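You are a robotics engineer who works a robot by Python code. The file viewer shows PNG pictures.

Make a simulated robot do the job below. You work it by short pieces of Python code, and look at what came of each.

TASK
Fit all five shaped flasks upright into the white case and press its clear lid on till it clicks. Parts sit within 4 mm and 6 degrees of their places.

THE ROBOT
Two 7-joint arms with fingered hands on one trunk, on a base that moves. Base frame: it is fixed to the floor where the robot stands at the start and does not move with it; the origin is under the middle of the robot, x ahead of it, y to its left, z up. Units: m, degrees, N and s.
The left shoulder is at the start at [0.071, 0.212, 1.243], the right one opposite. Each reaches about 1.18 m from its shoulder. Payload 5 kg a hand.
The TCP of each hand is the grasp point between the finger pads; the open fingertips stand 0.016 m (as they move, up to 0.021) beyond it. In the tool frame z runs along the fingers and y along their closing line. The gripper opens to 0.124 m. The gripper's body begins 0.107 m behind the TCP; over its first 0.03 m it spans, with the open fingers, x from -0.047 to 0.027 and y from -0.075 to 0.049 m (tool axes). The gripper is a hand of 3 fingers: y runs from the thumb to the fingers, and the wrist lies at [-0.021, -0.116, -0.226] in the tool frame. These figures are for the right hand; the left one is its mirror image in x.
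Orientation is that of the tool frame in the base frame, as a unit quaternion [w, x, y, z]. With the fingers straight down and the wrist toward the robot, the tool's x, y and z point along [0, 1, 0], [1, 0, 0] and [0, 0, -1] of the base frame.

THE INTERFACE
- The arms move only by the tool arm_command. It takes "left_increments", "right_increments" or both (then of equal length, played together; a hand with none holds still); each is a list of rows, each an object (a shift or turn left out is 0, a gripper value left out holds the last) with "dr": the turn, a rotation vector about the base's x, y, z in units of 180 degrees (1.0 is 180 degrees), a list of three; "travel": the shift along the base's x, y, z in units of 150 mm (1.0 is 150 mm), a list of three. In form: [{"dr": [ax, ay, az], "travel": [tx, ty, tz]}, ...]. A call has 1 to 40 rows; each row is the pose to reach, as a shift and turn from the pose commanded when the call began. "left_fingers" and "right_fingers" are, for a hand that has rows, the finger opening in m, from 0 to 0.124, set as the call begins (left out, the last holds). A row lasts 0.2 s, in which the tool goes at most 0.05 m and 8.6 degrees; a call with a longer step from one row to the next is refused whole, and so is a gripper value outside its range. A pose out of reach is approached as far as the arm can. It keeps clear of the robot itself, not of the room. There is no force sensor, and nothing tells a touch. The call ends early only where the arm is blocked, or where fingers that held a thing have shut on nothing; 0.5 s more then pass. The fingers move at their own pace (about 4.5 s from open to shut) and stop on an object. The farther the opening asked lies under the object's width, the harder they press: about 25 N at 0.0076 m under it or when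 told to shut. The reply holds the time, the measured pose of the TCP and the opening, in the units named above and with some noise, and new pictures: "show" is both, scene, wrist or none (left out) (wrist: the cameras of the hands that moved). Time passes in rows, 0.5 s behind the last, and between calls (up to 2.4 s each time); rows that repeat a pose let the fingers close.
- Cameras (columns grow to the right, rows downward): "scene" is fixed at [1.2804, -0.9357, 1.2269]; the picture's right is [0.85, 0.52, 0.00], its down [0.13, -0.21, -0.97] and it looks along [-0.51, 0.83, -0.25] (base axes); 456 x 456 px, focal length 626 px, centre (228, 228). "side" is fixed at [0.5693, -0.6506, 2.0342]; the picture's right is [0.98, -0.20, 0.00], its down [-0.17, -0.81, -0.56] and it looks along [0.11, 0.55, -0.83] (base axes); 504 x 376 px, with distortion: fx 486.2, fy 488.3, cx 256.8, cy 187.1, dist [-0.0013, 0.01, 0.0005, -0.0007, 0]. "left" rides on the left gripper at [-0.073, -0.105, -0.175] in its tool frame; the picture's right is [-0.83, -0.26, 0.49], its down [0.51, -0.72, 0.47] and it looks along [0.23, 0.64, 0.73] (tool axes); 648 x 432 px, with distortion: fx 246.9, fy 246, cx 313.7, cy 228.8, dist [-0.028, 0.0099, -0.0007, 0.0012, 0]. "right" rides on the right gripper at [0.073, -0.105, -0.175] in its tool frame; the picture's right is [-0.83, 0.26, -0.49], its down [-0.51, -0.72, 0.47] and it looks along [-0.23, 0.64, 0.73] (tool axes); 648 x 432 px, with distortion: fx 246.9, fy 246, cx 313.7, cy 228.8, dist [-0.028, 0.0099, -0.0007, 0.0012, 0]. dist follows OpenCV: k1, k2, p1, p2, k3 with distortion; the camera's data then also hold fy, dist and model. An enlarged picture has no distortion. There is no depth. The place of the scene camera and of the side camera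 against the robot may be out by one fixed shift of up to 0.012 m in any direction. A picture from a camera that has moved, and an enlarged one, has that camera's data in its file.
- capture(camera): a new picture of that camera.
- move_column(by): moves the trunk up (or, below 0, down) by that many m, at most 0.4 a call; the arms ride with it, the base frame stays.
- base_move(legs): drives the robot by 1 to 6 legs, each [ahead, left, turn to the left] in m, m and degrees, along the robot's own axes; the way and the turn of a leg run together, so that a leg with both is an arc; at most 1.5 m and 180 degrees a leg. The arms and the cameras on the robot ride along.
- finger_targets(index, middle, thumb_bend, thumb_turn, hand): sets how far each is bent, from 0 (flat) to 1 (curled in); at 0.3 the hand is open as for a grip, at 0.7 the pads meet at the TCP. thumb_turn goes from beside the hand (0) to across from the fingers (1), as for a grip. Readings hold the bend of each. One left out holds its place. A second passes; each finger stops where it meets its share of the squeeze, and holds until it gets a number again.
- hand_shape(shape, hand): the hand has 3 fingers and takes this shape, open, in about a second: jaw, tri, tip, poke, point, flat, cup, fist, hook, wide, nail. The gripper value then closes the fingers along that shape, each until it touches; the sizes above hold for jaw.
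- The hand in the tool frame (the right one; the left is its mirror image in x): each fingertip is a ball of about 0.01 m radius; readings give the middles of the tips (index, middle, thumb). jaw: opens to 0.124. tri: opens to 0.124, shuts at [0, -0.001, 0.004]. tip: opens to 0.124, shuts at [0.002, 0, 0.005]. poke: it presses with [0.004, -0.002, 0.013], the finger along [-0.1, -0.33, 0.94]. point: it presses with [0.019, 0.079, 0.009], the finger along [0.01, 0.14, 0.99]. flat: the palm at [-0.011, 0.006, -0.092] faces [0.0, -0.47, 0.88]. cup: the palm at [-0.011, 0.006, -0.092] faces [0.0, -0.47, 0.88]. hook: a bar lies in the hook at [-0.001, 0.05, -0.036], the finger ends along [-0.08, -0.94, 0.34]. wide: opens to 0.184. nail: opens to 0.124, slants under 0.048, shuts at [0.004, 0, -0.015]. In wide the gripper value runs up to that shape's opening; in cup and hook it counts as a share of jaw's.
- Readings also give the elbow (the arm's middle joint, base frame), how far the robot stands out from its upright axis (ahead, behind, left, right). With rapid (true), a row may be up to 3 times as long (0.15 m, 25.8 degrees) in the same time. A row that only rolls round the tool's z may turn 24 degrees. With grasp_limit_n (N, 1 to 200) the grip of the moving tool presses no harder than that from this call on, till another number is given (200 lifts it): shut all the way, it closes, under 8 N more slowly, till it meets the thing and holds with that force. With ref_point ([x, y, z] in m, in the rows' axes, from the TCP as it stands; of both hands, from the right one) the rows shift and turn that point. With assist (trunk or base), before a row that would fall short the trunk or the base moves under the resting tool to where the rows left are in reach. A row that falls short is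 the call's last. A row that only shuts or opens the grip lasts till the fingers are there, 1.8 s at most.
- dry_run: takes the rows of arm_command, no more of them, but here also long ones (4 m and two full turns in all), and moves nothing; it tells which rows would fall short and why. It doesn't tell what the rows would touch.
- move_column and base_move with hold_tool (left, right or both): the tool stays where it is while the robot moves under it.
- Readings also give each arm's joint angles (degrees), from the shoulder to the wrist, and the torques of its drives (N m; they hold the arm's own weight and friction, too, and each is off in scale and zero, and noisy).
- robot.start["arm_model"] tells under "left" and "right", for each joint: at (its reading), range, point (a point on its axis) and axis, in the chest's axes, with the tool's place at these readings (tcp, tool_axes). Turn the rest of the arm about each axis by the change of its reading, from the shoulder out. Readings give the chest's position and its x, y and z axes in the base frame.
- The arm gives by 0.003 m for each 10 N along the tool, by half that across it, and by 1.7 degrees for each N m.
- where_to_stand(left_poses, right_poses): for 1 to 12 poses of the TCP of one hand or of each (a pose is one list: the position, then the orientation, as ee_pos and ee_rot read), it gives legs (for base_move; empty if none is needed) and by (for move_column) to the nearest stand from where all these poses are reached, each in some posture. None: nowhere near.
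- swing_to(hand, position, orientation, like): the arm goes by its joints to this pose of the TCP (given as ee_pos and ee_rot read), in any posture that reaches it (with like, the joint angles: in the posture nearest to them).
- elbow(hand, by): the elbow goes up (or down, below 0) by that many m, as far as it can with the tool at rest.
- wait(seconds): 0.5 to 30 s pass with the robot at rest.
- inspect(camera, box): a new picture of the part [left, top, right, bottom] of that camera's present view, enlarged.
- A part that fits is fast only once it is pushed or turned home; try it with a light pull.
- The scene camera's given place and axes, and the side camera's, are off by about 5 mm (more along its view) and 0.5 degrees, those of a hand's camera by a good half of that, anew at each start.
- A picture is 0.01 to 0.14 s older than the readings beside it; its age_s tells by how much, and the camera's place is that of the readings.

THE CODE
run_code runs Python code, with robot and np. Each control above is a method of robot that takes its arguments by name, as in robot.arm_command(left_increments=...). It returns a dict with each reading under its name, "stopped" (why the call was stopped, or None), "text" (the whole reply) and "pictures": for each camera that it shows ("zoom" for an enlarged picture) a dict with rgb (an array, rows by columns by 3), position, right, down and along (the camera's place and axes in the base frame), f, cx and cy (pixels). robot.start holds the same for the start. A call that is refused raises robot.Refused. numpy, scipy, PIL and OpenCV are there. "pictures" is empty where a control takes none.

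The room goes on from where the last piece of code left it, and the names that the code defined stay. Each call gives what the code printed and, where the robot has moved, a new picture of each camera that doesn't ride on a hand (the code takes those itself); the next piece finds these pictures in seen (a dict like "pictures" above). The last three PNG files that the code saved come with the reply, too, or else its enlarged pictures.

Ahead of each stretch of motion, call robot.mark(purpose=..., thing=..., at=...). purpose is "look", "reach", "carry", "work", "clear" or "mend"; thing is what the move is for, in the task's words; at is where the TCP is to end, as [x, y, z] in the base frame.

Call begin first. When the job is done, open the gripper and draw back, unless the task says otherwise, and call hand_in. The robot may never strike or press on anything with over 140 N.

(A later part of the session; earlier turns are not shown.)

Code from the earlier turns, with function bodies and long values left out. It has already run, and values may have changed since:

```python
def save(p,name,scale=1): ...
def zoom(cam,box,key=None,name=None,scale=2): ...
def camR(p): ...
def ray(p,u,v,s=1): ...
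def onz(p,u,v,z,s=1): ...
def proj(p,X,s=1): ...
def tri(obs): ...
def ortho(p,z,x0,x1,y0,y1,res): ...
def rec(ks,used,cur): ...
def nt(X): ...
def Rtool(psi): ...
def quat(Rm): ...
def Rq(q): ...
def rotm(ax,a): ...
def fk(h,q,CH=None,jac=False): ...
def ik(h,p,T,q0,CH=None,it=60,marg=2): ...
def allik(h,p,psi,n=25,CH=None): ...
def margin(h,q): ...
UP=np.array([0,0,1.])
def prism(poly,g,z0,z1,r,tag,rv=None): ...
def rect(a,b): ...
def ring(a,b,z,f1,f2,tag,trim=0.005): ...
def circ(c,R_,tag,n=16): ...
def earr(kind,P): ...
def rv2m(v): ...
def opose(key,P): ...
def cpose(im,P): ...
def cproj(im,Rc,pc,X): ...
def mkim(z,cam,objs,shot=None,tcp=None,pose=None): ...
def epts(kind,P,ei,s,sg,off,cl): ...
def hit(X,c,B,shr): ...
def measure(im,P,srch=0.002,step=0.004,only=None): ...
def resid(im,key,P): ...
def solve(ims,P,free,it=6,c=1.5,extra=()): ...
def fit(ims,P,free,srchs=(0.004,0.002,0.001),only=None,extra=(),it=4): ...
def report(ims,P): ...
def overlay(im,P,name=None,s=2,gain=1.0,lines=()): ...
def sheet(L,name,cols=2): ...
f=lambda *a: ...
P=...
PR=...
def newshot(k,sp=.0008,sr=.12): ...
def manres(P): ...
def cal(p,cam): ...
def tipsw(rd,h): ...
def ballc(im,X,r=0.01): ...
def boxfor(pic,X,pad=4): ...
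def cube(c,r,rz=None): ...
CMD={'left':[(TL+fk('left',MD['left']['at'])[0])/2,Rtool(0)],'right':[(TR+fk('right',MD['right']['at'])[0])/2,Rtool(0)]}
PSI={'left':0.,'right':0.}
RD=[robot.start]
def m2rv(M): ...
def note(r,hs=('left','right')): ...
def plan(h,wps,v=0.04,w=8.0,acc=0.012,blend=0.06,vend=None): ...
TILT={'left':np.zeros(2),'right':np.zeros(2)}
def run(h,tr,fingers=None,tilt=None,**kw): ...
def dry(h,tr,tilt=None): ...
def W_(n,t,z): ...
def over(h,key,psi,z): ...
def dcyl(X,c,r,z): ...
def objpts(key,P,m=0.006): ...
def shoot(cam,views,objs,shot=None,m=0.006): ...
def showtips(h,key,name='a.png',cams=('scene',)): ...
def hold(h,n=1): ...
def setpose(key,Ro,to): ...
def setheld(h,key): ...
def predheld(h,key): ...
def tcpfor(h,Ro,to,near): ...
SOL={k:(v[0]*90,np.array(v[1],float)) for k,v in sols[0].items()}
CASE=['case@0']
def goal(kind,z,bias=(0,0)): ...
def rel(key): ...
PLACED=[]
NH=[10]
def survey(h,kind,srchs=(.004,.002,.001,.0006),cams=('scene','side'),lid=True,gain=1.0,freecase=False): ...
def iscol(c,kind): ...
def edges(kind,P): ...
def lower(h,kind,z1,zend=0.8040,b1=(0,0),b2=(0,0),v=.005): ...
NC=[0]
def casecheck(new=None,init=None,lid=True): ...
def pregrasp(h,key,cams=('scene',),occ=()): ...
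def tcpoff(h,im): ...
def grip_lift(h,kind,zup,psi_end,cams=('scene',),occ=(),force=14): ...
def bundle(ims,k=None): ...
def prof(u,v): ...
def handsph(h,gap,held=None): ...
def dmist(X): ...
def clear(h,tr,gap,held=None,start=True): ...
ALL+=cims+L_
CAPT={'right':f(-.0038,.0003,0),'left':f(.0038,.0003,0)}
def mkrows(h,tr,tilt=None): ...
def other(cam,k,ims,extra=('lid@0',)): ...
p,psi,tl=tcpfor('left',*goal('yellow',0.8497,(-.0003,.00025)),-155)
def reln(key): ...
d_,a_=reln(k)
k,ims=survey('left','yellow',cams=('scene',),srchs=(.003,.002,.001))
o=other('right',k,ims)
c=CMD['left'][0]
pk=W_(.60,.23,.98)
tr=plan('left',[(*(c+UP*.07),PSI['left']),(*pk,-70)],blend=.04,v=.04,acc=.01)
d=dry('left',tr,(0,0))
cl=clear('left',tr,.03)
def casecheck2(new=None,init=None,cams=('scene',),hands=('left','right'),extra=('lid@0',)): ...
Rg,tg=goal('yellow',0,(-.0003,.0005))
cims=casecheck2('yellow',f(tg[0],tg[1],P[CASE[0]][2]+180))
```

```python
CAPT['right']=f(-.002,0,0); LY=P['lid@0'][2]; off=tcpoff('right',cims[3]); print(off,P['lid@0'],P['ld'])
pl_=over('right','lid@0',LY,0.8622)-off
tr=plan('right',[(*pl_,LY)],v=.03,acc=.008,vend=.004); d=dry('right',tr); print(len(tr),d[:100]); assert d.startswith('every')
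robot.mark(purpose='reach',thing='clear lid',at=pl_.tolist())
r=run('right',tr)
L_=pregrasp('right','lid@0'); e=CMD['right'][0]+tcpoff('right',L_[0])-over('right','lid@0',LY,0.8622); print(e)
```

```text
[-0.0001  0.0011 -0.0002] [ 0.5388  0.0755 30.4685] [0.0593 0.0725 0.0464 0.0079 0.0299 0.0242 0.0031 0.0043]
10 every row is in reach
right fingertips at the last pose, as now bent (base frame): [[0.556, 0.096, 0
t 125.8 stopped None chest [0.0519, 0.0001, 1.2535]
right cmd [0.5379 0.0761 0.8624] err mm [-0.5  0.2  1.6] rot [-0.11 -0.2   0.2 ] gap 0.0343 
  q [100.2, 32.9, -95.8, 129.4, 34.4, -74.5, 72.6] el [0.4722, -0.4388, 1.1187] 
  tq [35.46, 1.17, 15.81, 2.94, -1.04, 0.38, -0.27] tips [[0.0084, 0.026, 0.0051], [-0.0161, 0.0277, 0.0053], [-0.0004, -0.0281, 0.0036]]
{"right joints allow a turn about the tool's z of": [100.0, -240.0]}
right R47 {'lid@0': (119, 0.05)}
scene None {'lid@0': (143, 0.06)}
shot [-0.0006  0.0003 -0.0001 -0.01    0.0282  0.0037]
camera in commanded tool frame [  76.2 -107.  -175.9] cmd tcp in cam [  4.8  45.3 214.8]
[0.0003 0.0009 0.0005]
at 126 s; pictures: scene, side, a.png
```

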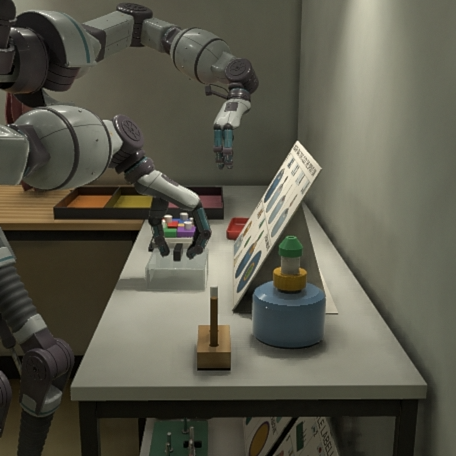

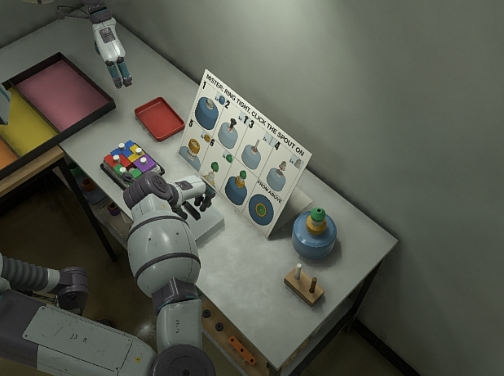

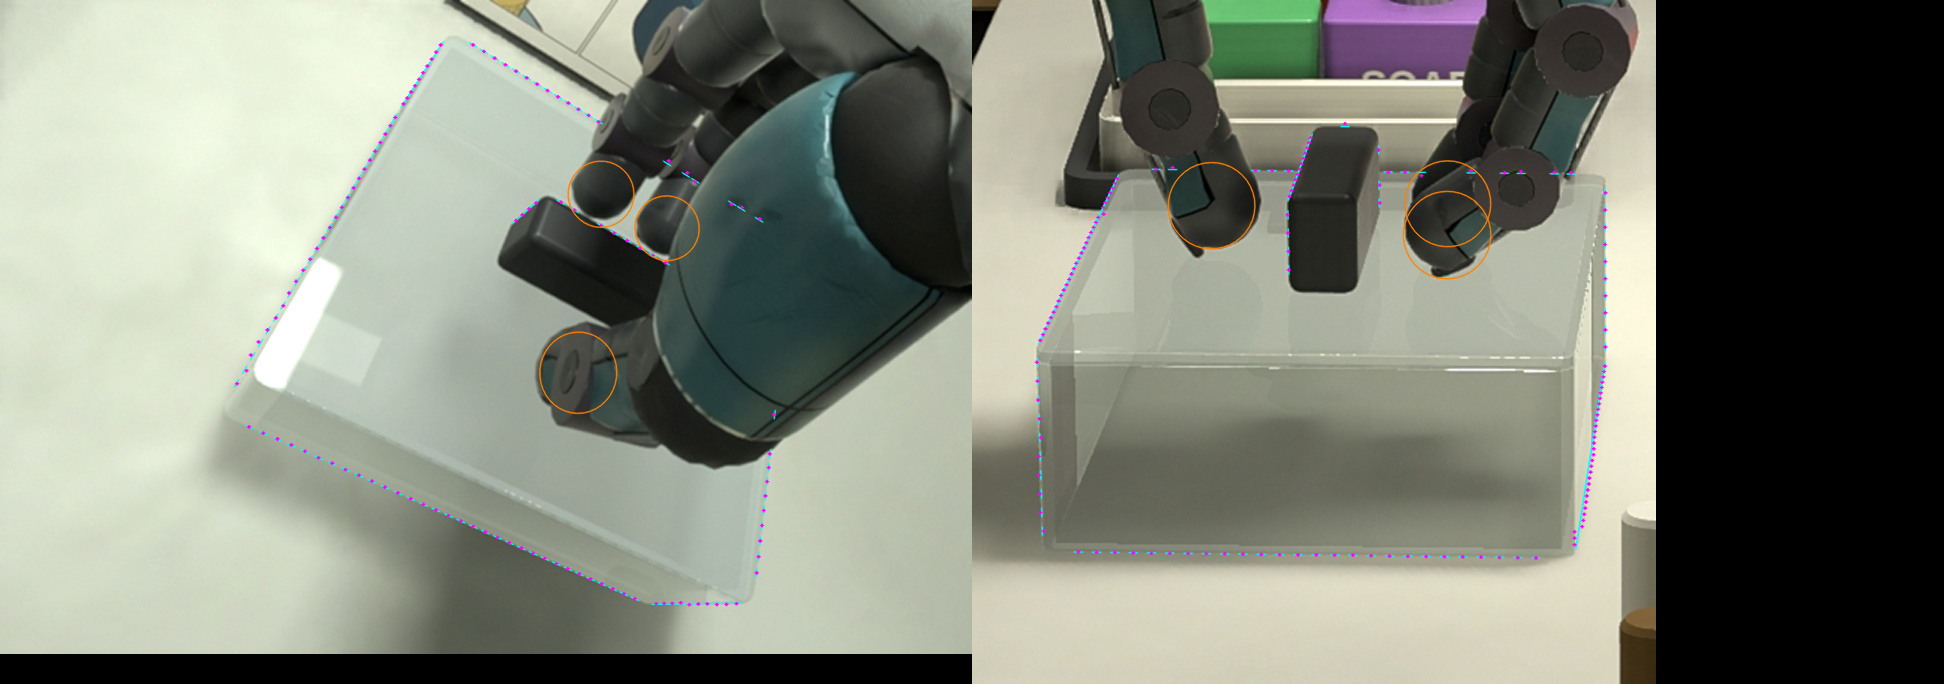

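```python
ALL+=L_
def lidgoal(z,bias=(0,0)):
    Rc,tc=opose(CASE[0],P); t=tc+Rc@f(*bias,0); t[2]=z; return Rc,t
def lidlook(k,cams=('scene',)):
    ims=shoot('right',[[k]],[k],m=.008)
    for cam in cams: ims+=shoot(cam,[[k]],[k],m=.008)
    sd=fit(ims,P,[k,ims[0]['shot']],(.004,.003,.002,.001,.0006)); print(P[k],sd[k]); report(ims,P); setheld('right',k); return ims
r=run('right',hold('right',1),fingers=0.0,grasp_limit_n=22)
k='lid@h40'; P[k]=f(*P['lid@0'],0.8,0,0); i1=lidlook(k)
robot.mark(purpose='carry',thing='clear lid',at=tcpfor('right',*lidgoal(.83),32)[0].tolist())
r=run('right',plan('right',[(*CMD['right'][0][:2],.945,PSI['right'])],v=.025,acc=.006))
k=predheld('right','lid@h41'); NH[0]=41; i2=lidlook(k)
sheet([overlay(im,P,s=1.3) for im in i1+i2],'a.png')
```

```text
t 127.7 stopped None chest [0.0519, 0.0001, 1.2535]
right cmd [0.5379 0.0761 0.8624] err mm [-0.5  0.3  1.3] rot [-0.17 -0.3   0.2 ] gap 0.0112 
  q [100.1, 32.9, -95.8, 129.4, 34.3, -74.5, 72.6] el [0.4722, -0.4388, 1.1187] 
  tq [36.12, 1.44, 16.17, 3.64, -1.16, 0.34, -0.18] tips [[0.0082, 0.0149, 0.0051], [-0.015, 0.0151, 0.0049], [0.0004, -0.0159, 0.0029]]
{"right joints allow a turn about the tool's z of": [100.0, -240.0]}
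[ 0.5402  0.0739 30.536   0.7996  0.8411  0.5692] [0.0004 0.0006 0.0836 0.0002 0.1047 0.1215]
right R48 {'lid@h40': (108, 0.1)}
scene None {'lid@h40': (129, 0.19)}
in hand: cap top [-4.   0.9  2.3] yaw rel 0.07 up in tool [-1.01  0.06]
t 129.5 stopped None chest [0.0521, 0.0001, 1.2534]
right cmd [0.5379 0.0761 0.945 ] err mm [ 0.7  0.2 -0.7] rot [-0.16 -0.04  0.2 ] gap 0.011 
  q [106.8, 33.0, -90.8, 132.2, 44.6, -78.4, 71.9] el [0.4845, -0.4444, 1.1699] 
  tq [38.38, 0.7, 17.78, 1.28, -1.27, 0.41, -0.2] tips [[0.0082, 0.0149, 0.0051], [-0.015, 0.0151, 0.0049], [0.0004, -0.0159, 0.0029]]
{"right joints allow a turn about the tool's z of": [90.0, -240.0]}
[ 0.5387  0.0746 30.0562  0.8819  0.1163  0.7432] [0.0004 0.0006 0.0749 0.0002 0.0907 0.1236]
right R49 {'lid@h41': (103, 0.06)}
scene None {'lid@h41': (127, 0.07)}
in hand: cap top [-2.1  0.5  2.6] yaw rel -0.41 up in tool [-0.48  0.58]
at 129 s; pictures: scene, side, a.png
```

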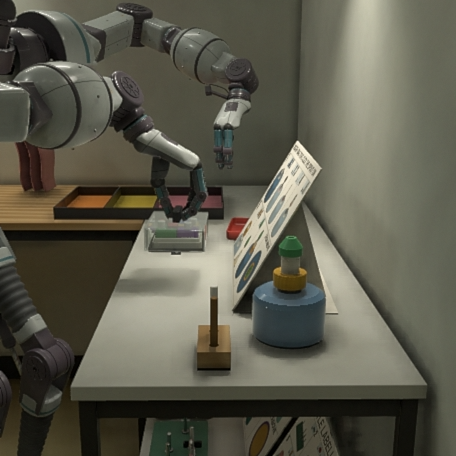

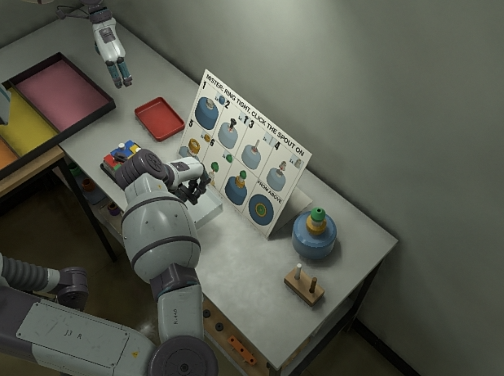

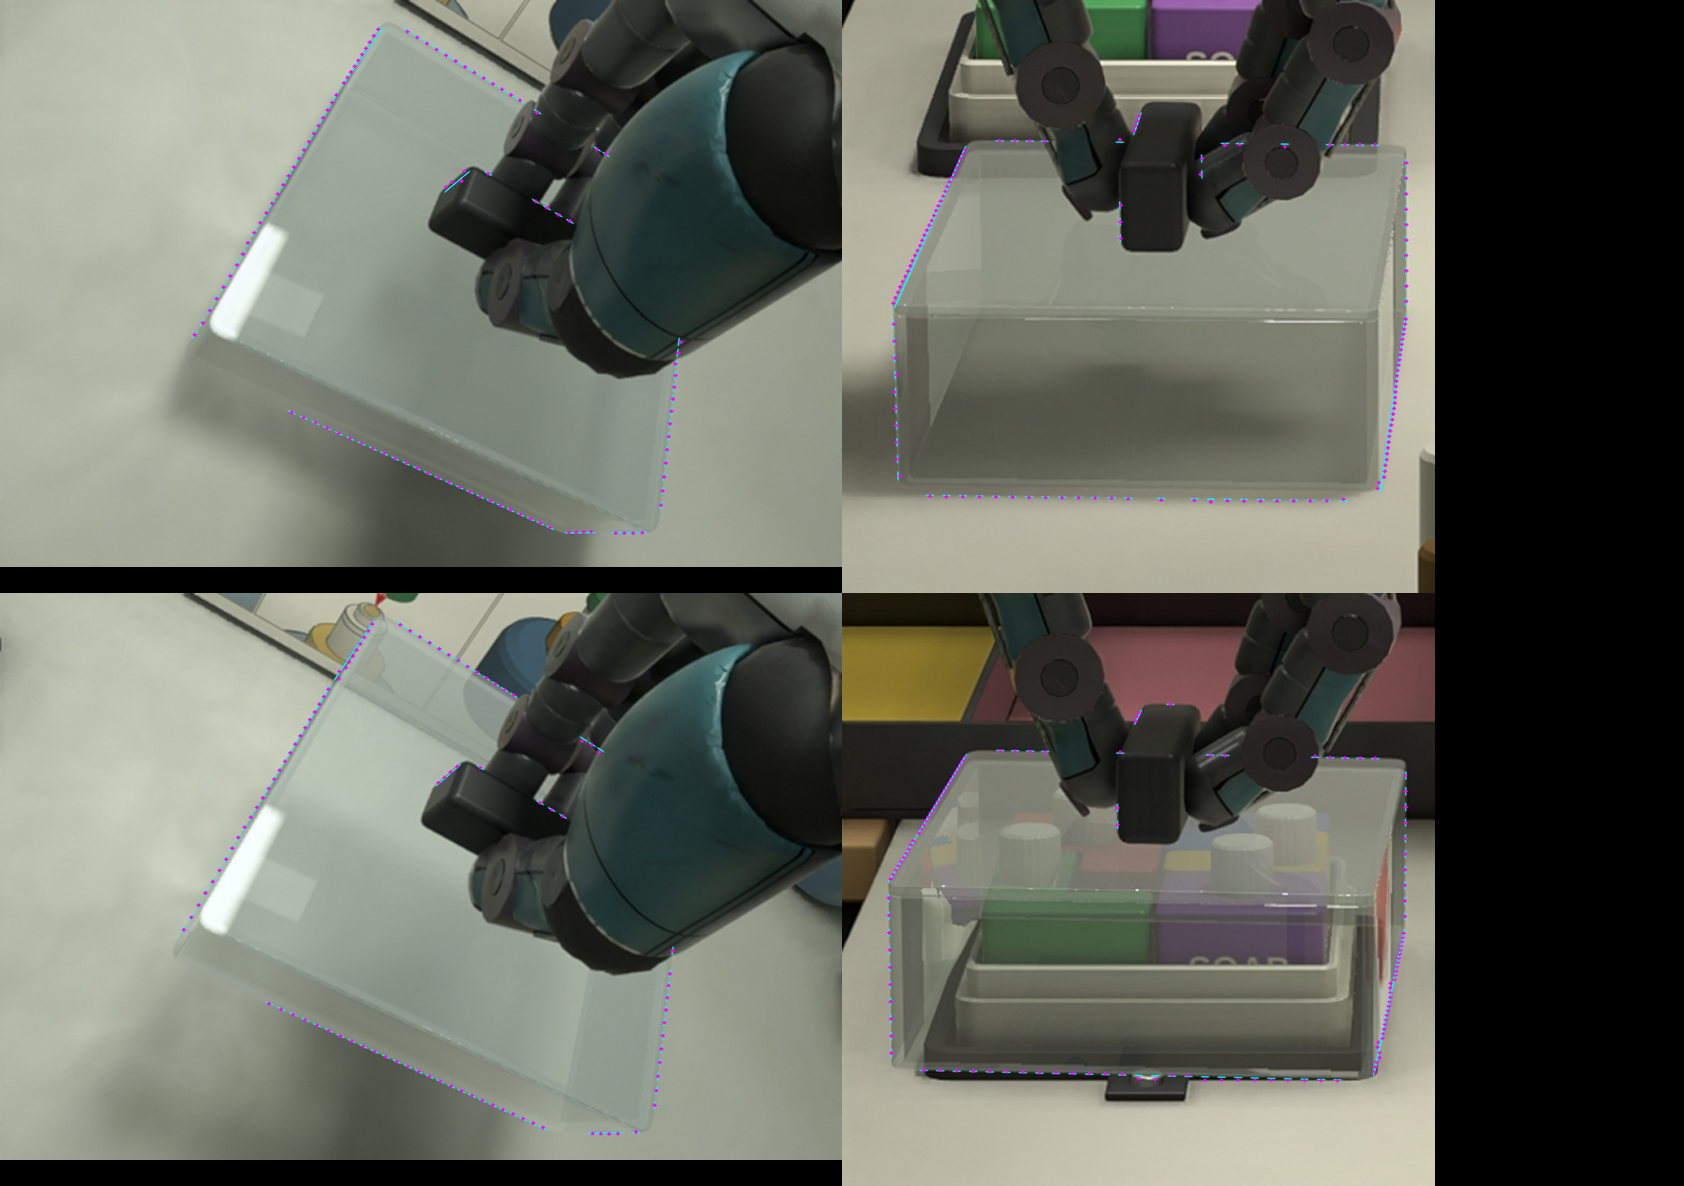

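```python
p,psi,tl=tcpfor('right',*lidgoal(0.853),32); print(p,psi,tl)
tr=plan('right',[(*p[:2],.952,psi),(*p,psi)],blend=.015,v=.032,acc=.007,vend=.003); d=dry('right',tr,tl); print(len(tr),d[:200]); assert d.startswith('every')
r=run('right',tr,tilt=tl)
def lidsurvey(srchs=(.003,.002,.001),init=None):
    NH[0]+=1; k='lid@h%d'%NH[0]
    if init is None: predheld('right',k)
    else: setpose(k,*init)
    st=[CASE[0],'frame']+PLACED; objs=[k]+st
    ims=shoot('right',[[k,CASE[0],'frame']],objs,m=.003)+shoot('left',[[k,CASE[0],'frame']],objs,m=.003)+shoot('scene',[[k,CASE[0],'frame']],objs,m=.002)
    shs=[ims[0]['shot'],ims[1]['shot']]
    fit(ims,P,shs,(.003,.002,.001),only=['frame']+PLACED); fit(ims,P,shs,(.0006,),only=st)
    fit(ims,P,[k],srchs,only=[k]); sd=fit(ims,P,[k]+shs,(.0006,.0006))
    print(rel(k),'sd',sd[k],'shots',P[shs[0]],P[shs[1]]); report(ims,P)
    sheet([overlay(im,P,s=1.5) for im in ims[:2]],'a.png'); overlay(ims[2],P,'b.png',2.2)
    return k,ims
k,ims=lidsurvey(); setheld('right',k)
```

```text
[0.3743 0.3008 0.9161] 33.18719470430307 [-0.0809 -0.7479]
17 every row is in reach
right fingertips at the last pose, as now bent (base frame): [[0.382, 0.316, 0.911], [0.395, 0.297, 0.911], [0.361, 0.292, 0.913]]
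t 133.3 stopped None chest [0.0541, 0.0008, 1.2517]
right cmd [0.3743 0.3008 0.9161] err mm [1.  0.5 0.7] rot [ 0.11  0.08 -0.16] gap 0.0103 
  q [99.6, -3.0, -94.5, 124.4, 35.9, -98.1, 88.9] el [0.5237, -0.1493, 1.0974] 
  tq [33.96, -5.08, 18.15, 3.26, -1.73, 0.2, -0.17] tips [[0.0093, 0.0147, 0.0052], [-0.0169, 0.0148, 0.0049], [0.0004, -0.0159, 0.0029]]
{"right joints allow a turn about the tool's z of": [80.0, -260.0]}
lid@h42 du 0.25 dv 1.87 z 54.2 mm, yaw 0.24, tilt u -0.08 v -0.02 sd [0.0001 0.0001 0.063  0.0001 0.0811 0.1003] shots [-0.0006  0.0012  0.0007  0.0127 -0.0014 -0.0506] [-0.0001  0.0006  0.0003  0.0076 -0.0664 -0.0771]
right R50 {'lid@h42': (115, 0.07), 'frame': (52, 0.06)}
left L51 {'lid@h42': (139, 0.08), 'case@5': (30, 0.09), 'frame': (61, 0.1), 'red@in5': (2, 0.32), 'blue@in5': (2, 0.34)}
scene None {'lid@h42': (127, 0.08), 'case@5': (43, 0.03), 'frame': (88, 0.04), 'green@in5': (8, 0.04), 'purple@in5': (9, 0.23)}
in hand: cap top [-0.2  0.8  1.3] yaw rel -0.17 up in tool [-0.4   0.56]
at 133 s; pictures: scene, side, a.png, b.png
```

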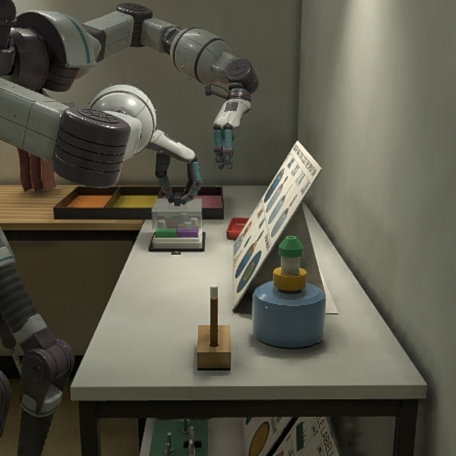

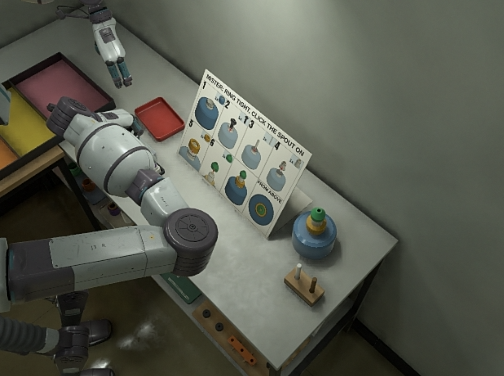

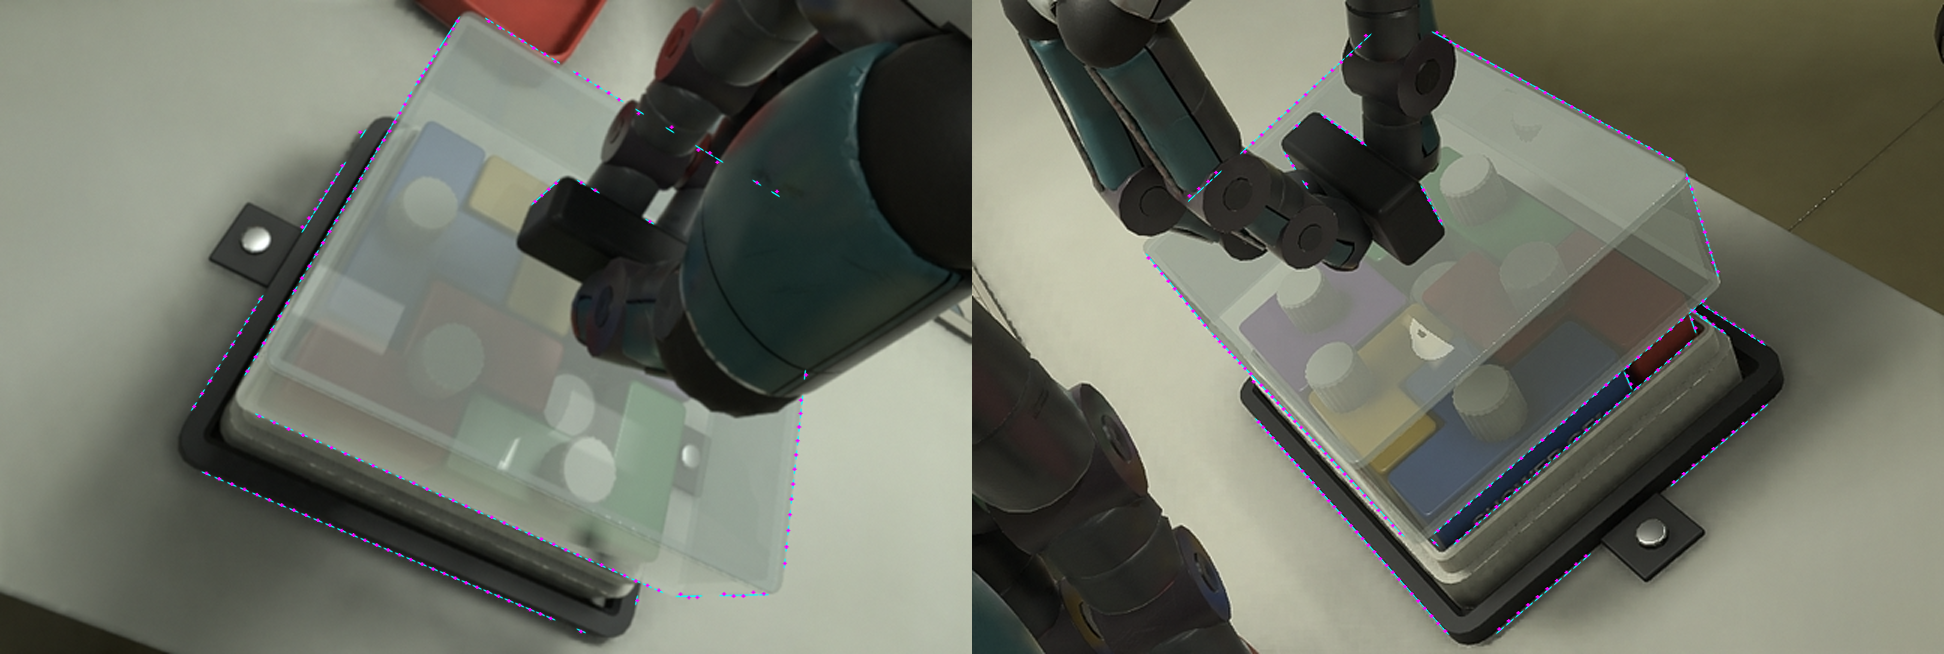

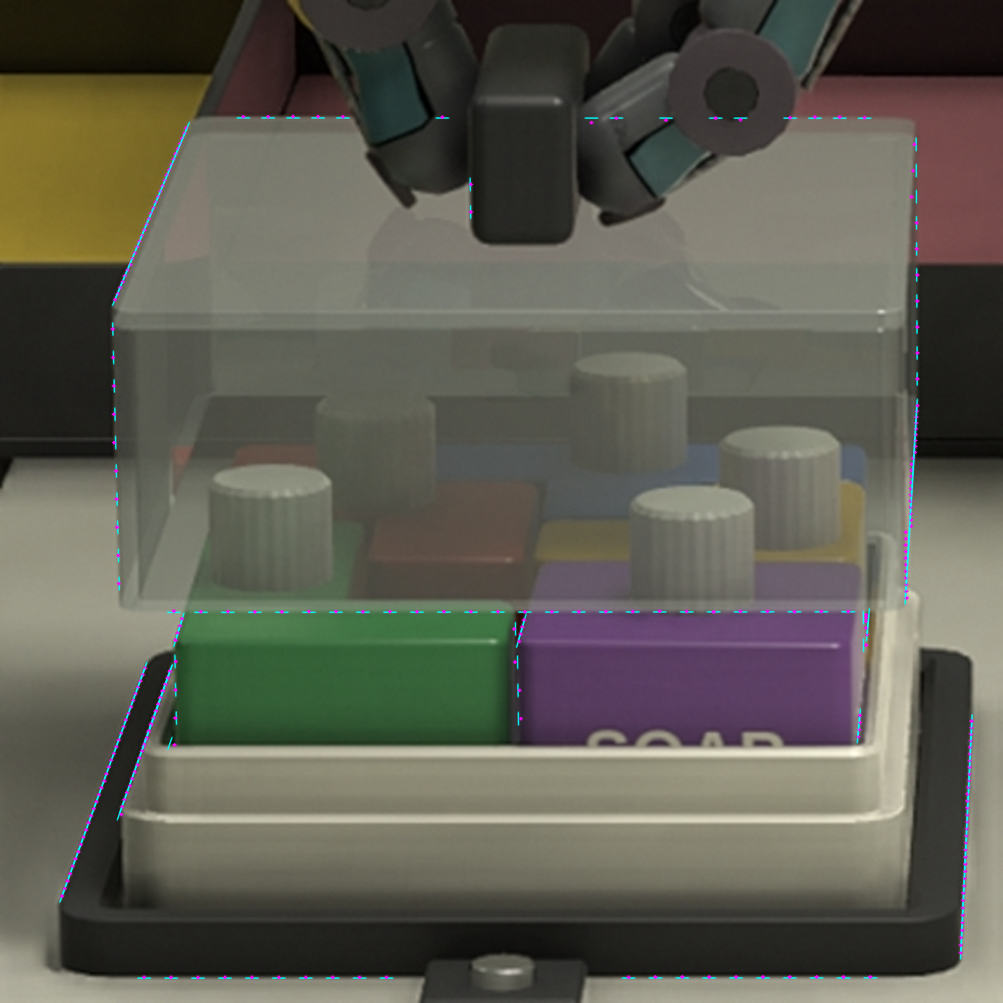

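```python
bundle(ims,k); setheld('right',k); print(np.round(P['ld'],5).tolist())
p,psi,tl=tcpfor('right',*lidgoal(0.8342,(.0002,.0005)),32)
r=run('right',plan('right',[(*p,psi)],v=.006,acc=.003,vend=.002),tilt=tl)
k,ims=lidsurvey(); setheld('right',k)
```

```text
right R50 {'lid@h42': (115, 0.06), 'frame': (54, 0.07)}
left L51 {'lid@h42': (139, 0.08), 'case@5': (29, 0.09), 'frame': (61, 0.12), 'red@in5': (2, 0.27), 'blue@in5': (2, 0.31)}
scene None {'lid@h42': (127, 0.06), 'case@5': (43, 0.03), 'frame': (88, 0.04), 'green@in5': (8, 0.02), 'purple@in5': (9, 0.22)}
green@in5 du -0.23 dv 0.66 z 4.1 mm, yaw 0.70, tilt u 0.00 v 0.00
purple@in5 du 0.58 dv -0.24 z 4.1 mm, yaw -0.95, tilt u 0.00 v 0.00
red@in5 du -0.50 dv -0.26 z 4.1 mm, yaw 0.44, tilt u 0.00 v 0.00
blue@in5 du -0.54 dv 0.08 z 4.1 mm, yaw 0.01, tilt u 0.00 v 0.00
yellow@in5 du -0.18 dv 0.67 z 4.1 mm, yaw -0.18, tilt u 0.00 v 0.00
lid@h42 du 0.26 dv 1.86 z 54.2 mm, yaw 0.22, tilt u -0.08 v -0.02
in hand: cap top [-0.3  0.7  1.3] yaw rel -0.17 up in tool [-0.39  0.56]
[0.05929, 0.07243, 0.04635, 0.00793, 0.02987, 0.02416, 0.00307, 0.00425]
t 134.8 stopped None chest [0.0533, -0.0005, 1.2526]
right cmd [0.375  0.2995 0.896 ] err mm [-0.9  0.8 -0.1] rot [0.05 0.02 0.06] gap 0.0103 
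  q [94.9, -2.1, -94.6, 123.9, 31.7, -98.7, 86.0] el [0.5104, -0.1575, 1.0607] 
  tq [33.25, -6.07, 17.41, 3.93, -1.63, 0.24, -0.14] tips [[0.0093, 0.0147, 0.0052], [-0.0169, 0.0148, 0.0049], [0.0004, -0.0159, 0.0029]]
{"right joints allow a turn about the tool's z of": [80.0, -260.0]}
lid@h43 du -0.61 dv 0.57 z 33.2 mm, yaw 0.34, tilt u -0.11 v 0.12 sd [0.0001 0.0001 0.0638 0.0001 0.0815 0.0891] shots [ 0.0003  0.0006 -0.0001 -0.0396  0.0095 -0.0207] [ 0.      0.0006 -0.0004 -0.0241  0.0014 -0.0394]
right R52 {'lid@h43': (113, 0.05), 'frame': (54, 0.06)}
left L53 {'lid@h43': (137, 0.06), 'frame': (57, 0.04)}
scene None {'lid@h43': (131, 0.11), 'case@5': (10, 0.05), 'frame': (75, 0.04)}
in hand: cap top [-0.1  0.   2.2] yaw rel 0.18 up in tool [-0.28  0.68]
at 135 s; pictures: scene, side, a.png, b.png
```

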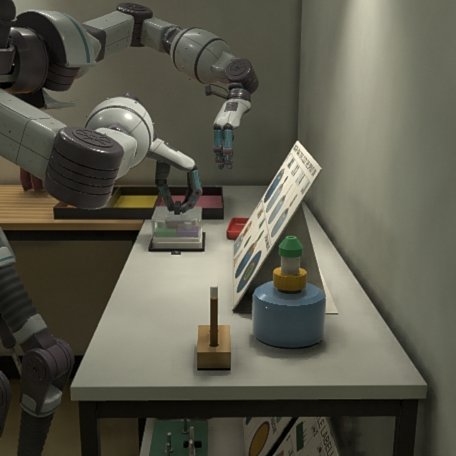

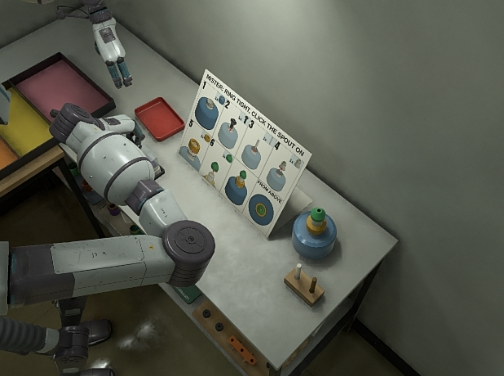

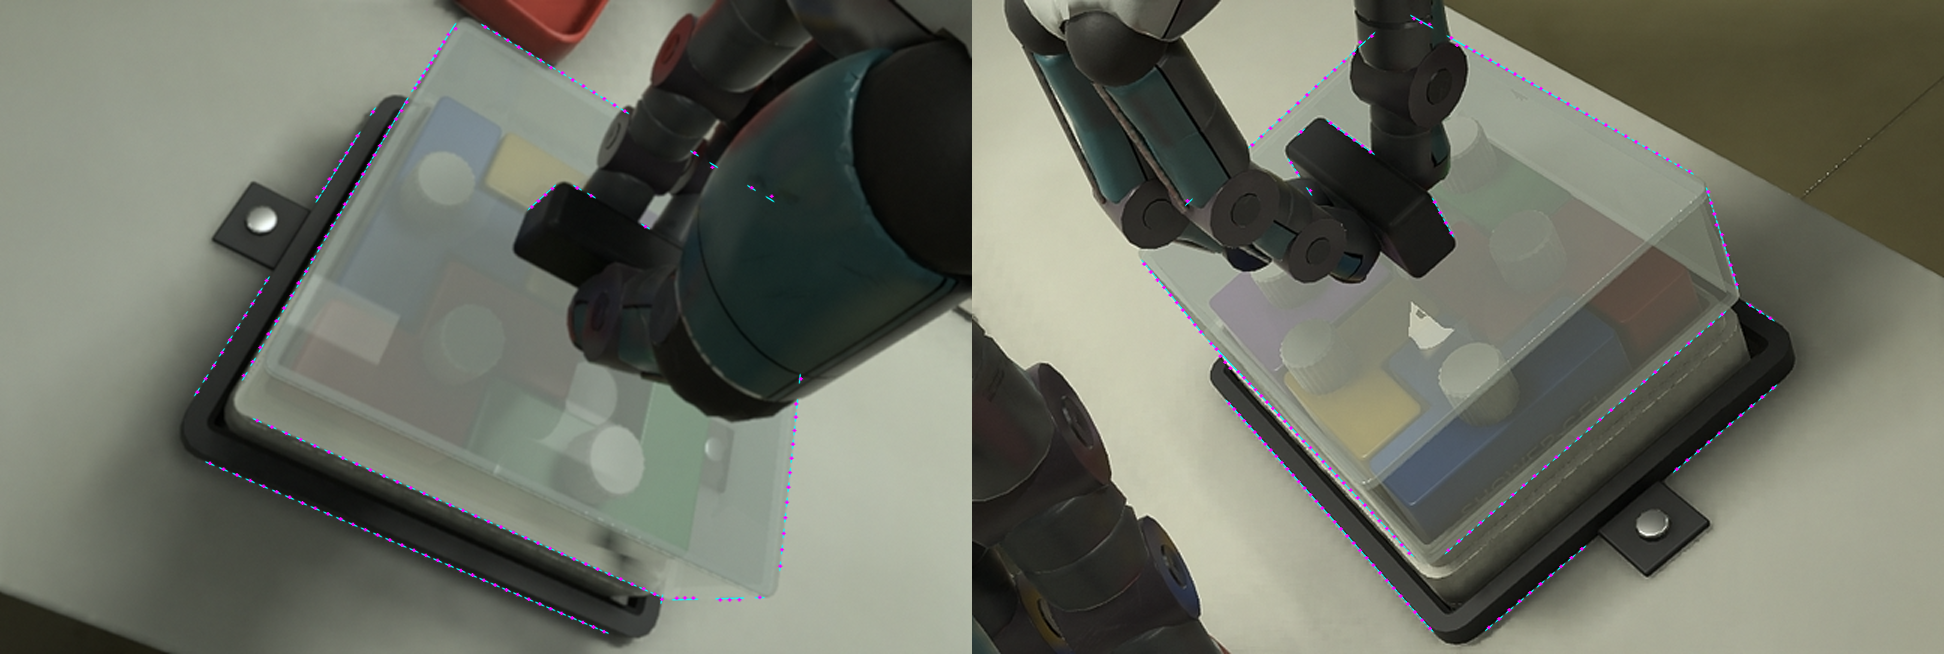

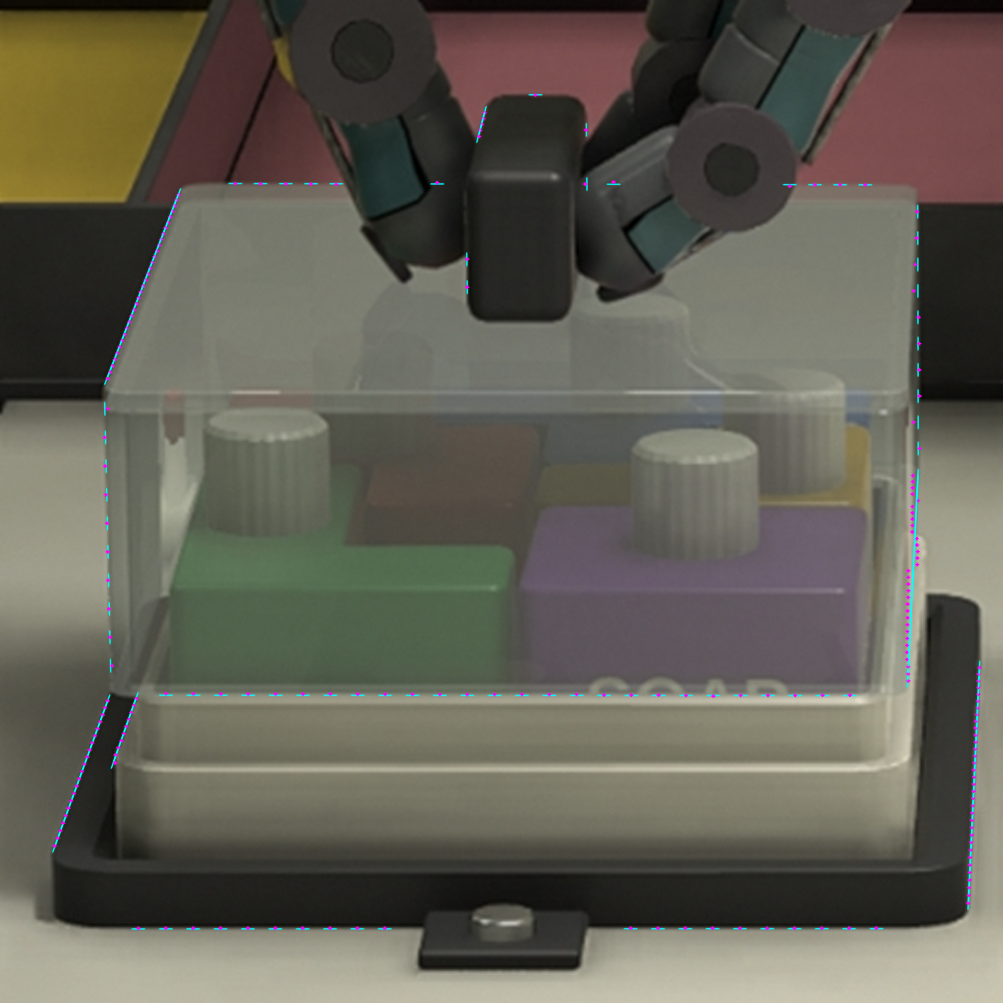

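```python
p1,psi,tl=tcpfor('right',*lidgoal(0.8322,(0,.0001)),32); p2,_,_=tcpfor('right',*lidgoal(0.8215,(0,.0001)),32)
robot.mark(purpose='work',thing='clear lid',at=p2.tolist())
tr=np.array([[*p1,psi]]+[[*(p1+(p2-p1)*s),psi] for s in(.1,.28,.5,.72,.9,1)])
rows,Rm,tilt=mkrows('right',tr,tl)
for row in rows: row['dr']=rows[-1]['dr']
tq0=np.array(RD[-1]['right_joint torques'])
r=robot.arm_command(right_increments=rows); CMD['right']=[p2.copy(),Rm]; PSI['right']=float(psi); TILT['right']=tilt; note(r,('right',))
def force(r):
    CH=(np.array(r['chest position']),np.array(r['chest axes']).T); J=fk('right',r['right_joint angles'],CH,True)[3][:3]
    return np.linalg.lstsq(J.T,np.array(r['right_joint torques'])-tq0,rcond=None)[0]
print('force by hand',force(r))
k,ims=lidsurvey((.005,.003,.002,.001),init=lidgoal(.8235))
```

```text
t 136.4 stopped None chest [0.0532, -0.0006, 1.2521]
right cmd [0.3757 0.2993 0.8842] err mm [-0.4  0.4  1.8] rot [-0.05  0.16 -0.11] gap 0.0103 
  q [92.8, -1.8, -94.4, 123.5, 29.7, -99.2, 84.9] el [0.5056, -0.1618, 1.0497] 
  tq [30.32, -5.66, 13.9, 3.23, -0.93, 0.09, -0.32] tips [[0.0093, 0.0147, 0.0052], [-0.0164, 0.0144, 0.004], [0.0004, -0.0159, 0.0029]]
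{"right joints allow a turn about the tool's z of": [80.0, -260.0]}
force by hand [-1.6211  0.5969 -7.1805]
lid@h44 du -0.18 dv -0.10 z 23.0 mm, yaw -0.09, tilt u 0.41 v -0.13 sd [0.0001 0.0001 0.0649 0.0001 0.0815 0.0917] shots [ 0.      0.0001 -0.0012  0.0445  0.0011 -0.04  ] [ 0.     -0.0001 -0.001   0.0686  0.0489  0.0029]
right R54 {'lid@h44': (118, 0.11), 'frame': (51, 0.07)}
left L55 {'lid@h44': (133, 0.07), 'frame': (57, 0.13)}
scene None {'lid@h44': (131, 0.1), 'frame': (73, 0.04)}
at 136 s; pictures: scene, side, a.png, b.png
```

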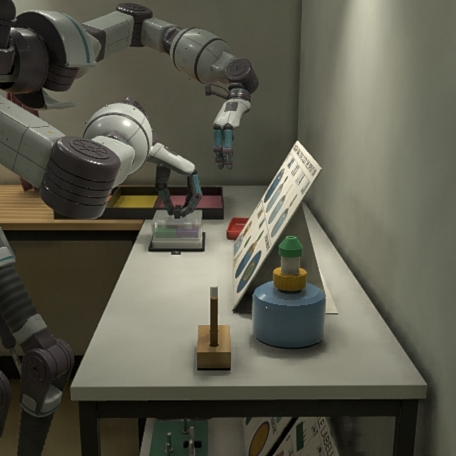

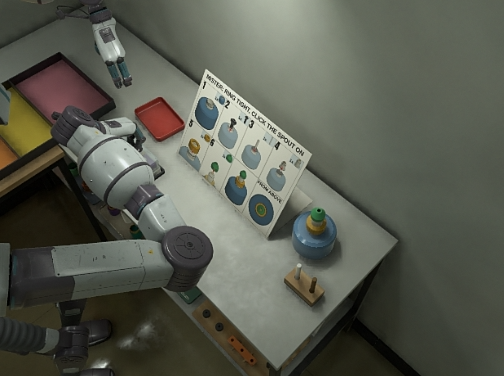

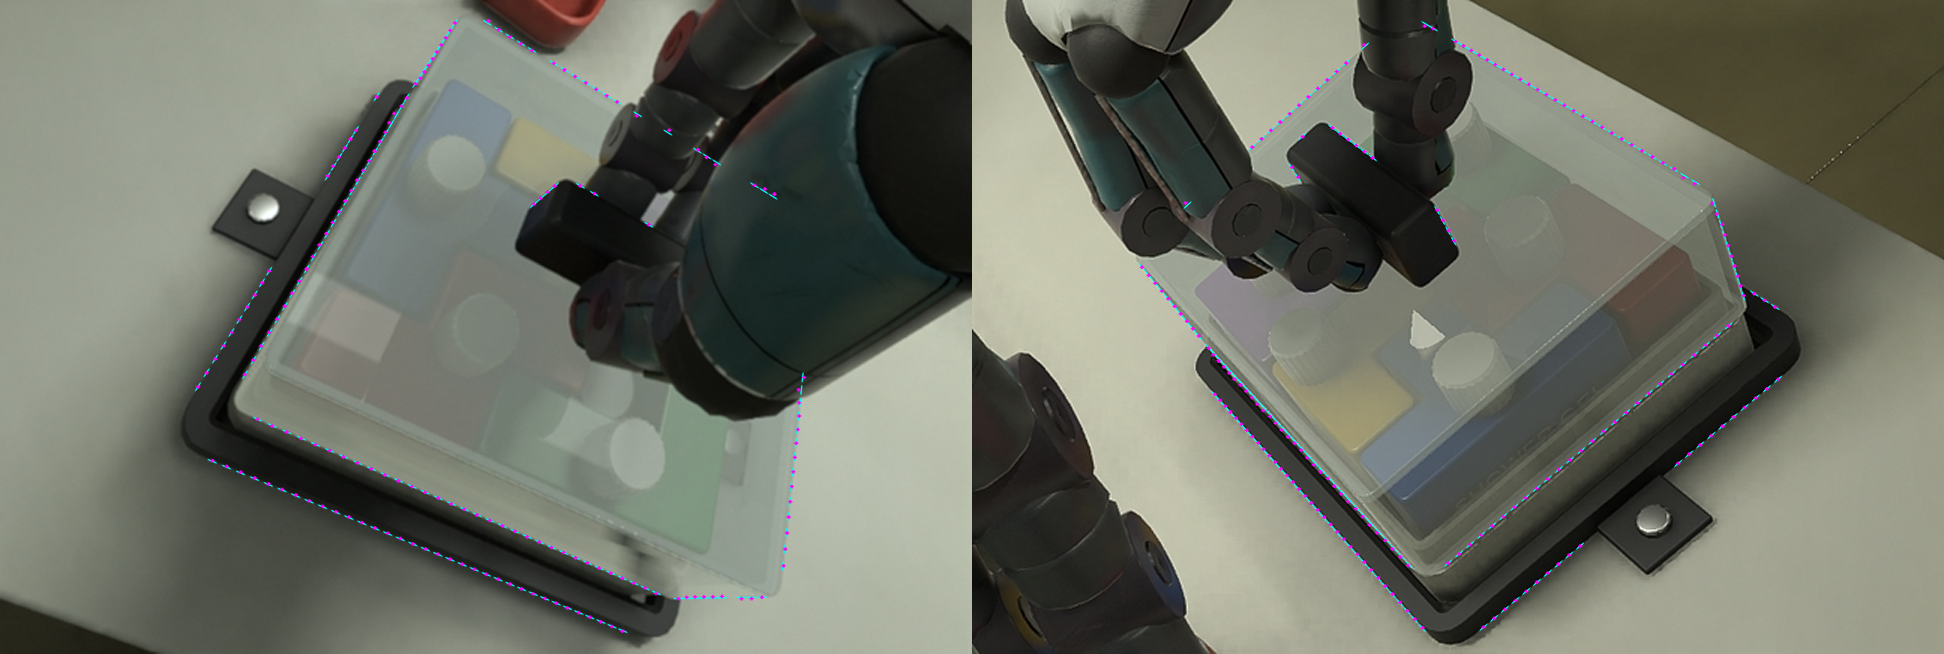

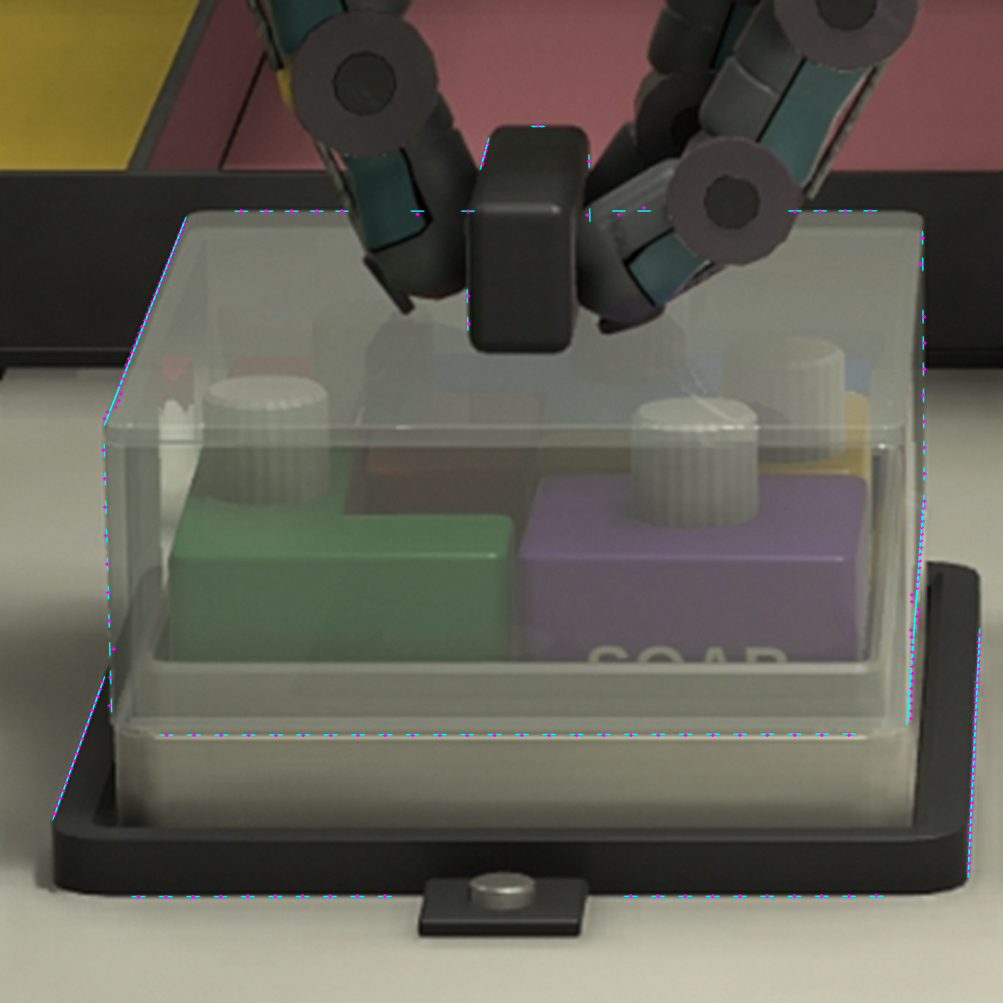

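```python
def press(dz,v=.002):
    c=CMD['right'][0]; r=run('right',plan('right',[(*(c+UP*dz),PSI['right'])],v=v,acc=.002)); print('force by hand',force(r)); return r
r=press(-.007)
k,ims=lidsurvey((.002,.001),init=lidgoal(.8225))
```

```text
t 137.7 stopped None chest [0.0519, -0.0017, 1.2523]
right cmd [0.3757 0.2993 0.8772] err mm [-0.3  0.7  7. ] rot [ 0.11  0.2  -0.01] gap 0.0101 
  q [92.5, -1.7, -94.4, 123.3, 29.7, -98.9, 84.8] el [0.5028, -0.161, 1.0466] 
  tq [26.56, -2.66, 8.5, 1.2, 0.49, -0.49, -0.51] tips [[0.0093, 0.0147, 0.0052], [-0.0164, 0.0144, 0.004], [0.0004, -0.0159, 0.0029]]
{"right joints allow a turn about the tool's z of": [80.0, -260.0]}
force by hand [ -1.9012  -0.8651 -18.5029]
lid@h45 du -0.02 dv 0.23 z 22.3 mm, yaw -0.10, tilt u -0.01 v -0.07 sd [0.0001 0.0001 0.0634 0.0001 0.0814 0.09  ] shots [ 0.0011  0.0001 -0.0005 -0.0706 -0.0294 -0.0403] [ 0.0004 -0.0009 -0.0005 -0.0301 -0.0332 -0.0155]
right R56 {'lid@h45': (116, 0.1), 'frame': (53, 0.06)}
left L57 {'lid@h45': (134, 0.11), 'frame': (57, 0.1)}
scene None {'lid@h45': (126, 0.05), 'frame': (73, 0.04)}
at 138 s; pictures: scene, side, a.png, b.png
```

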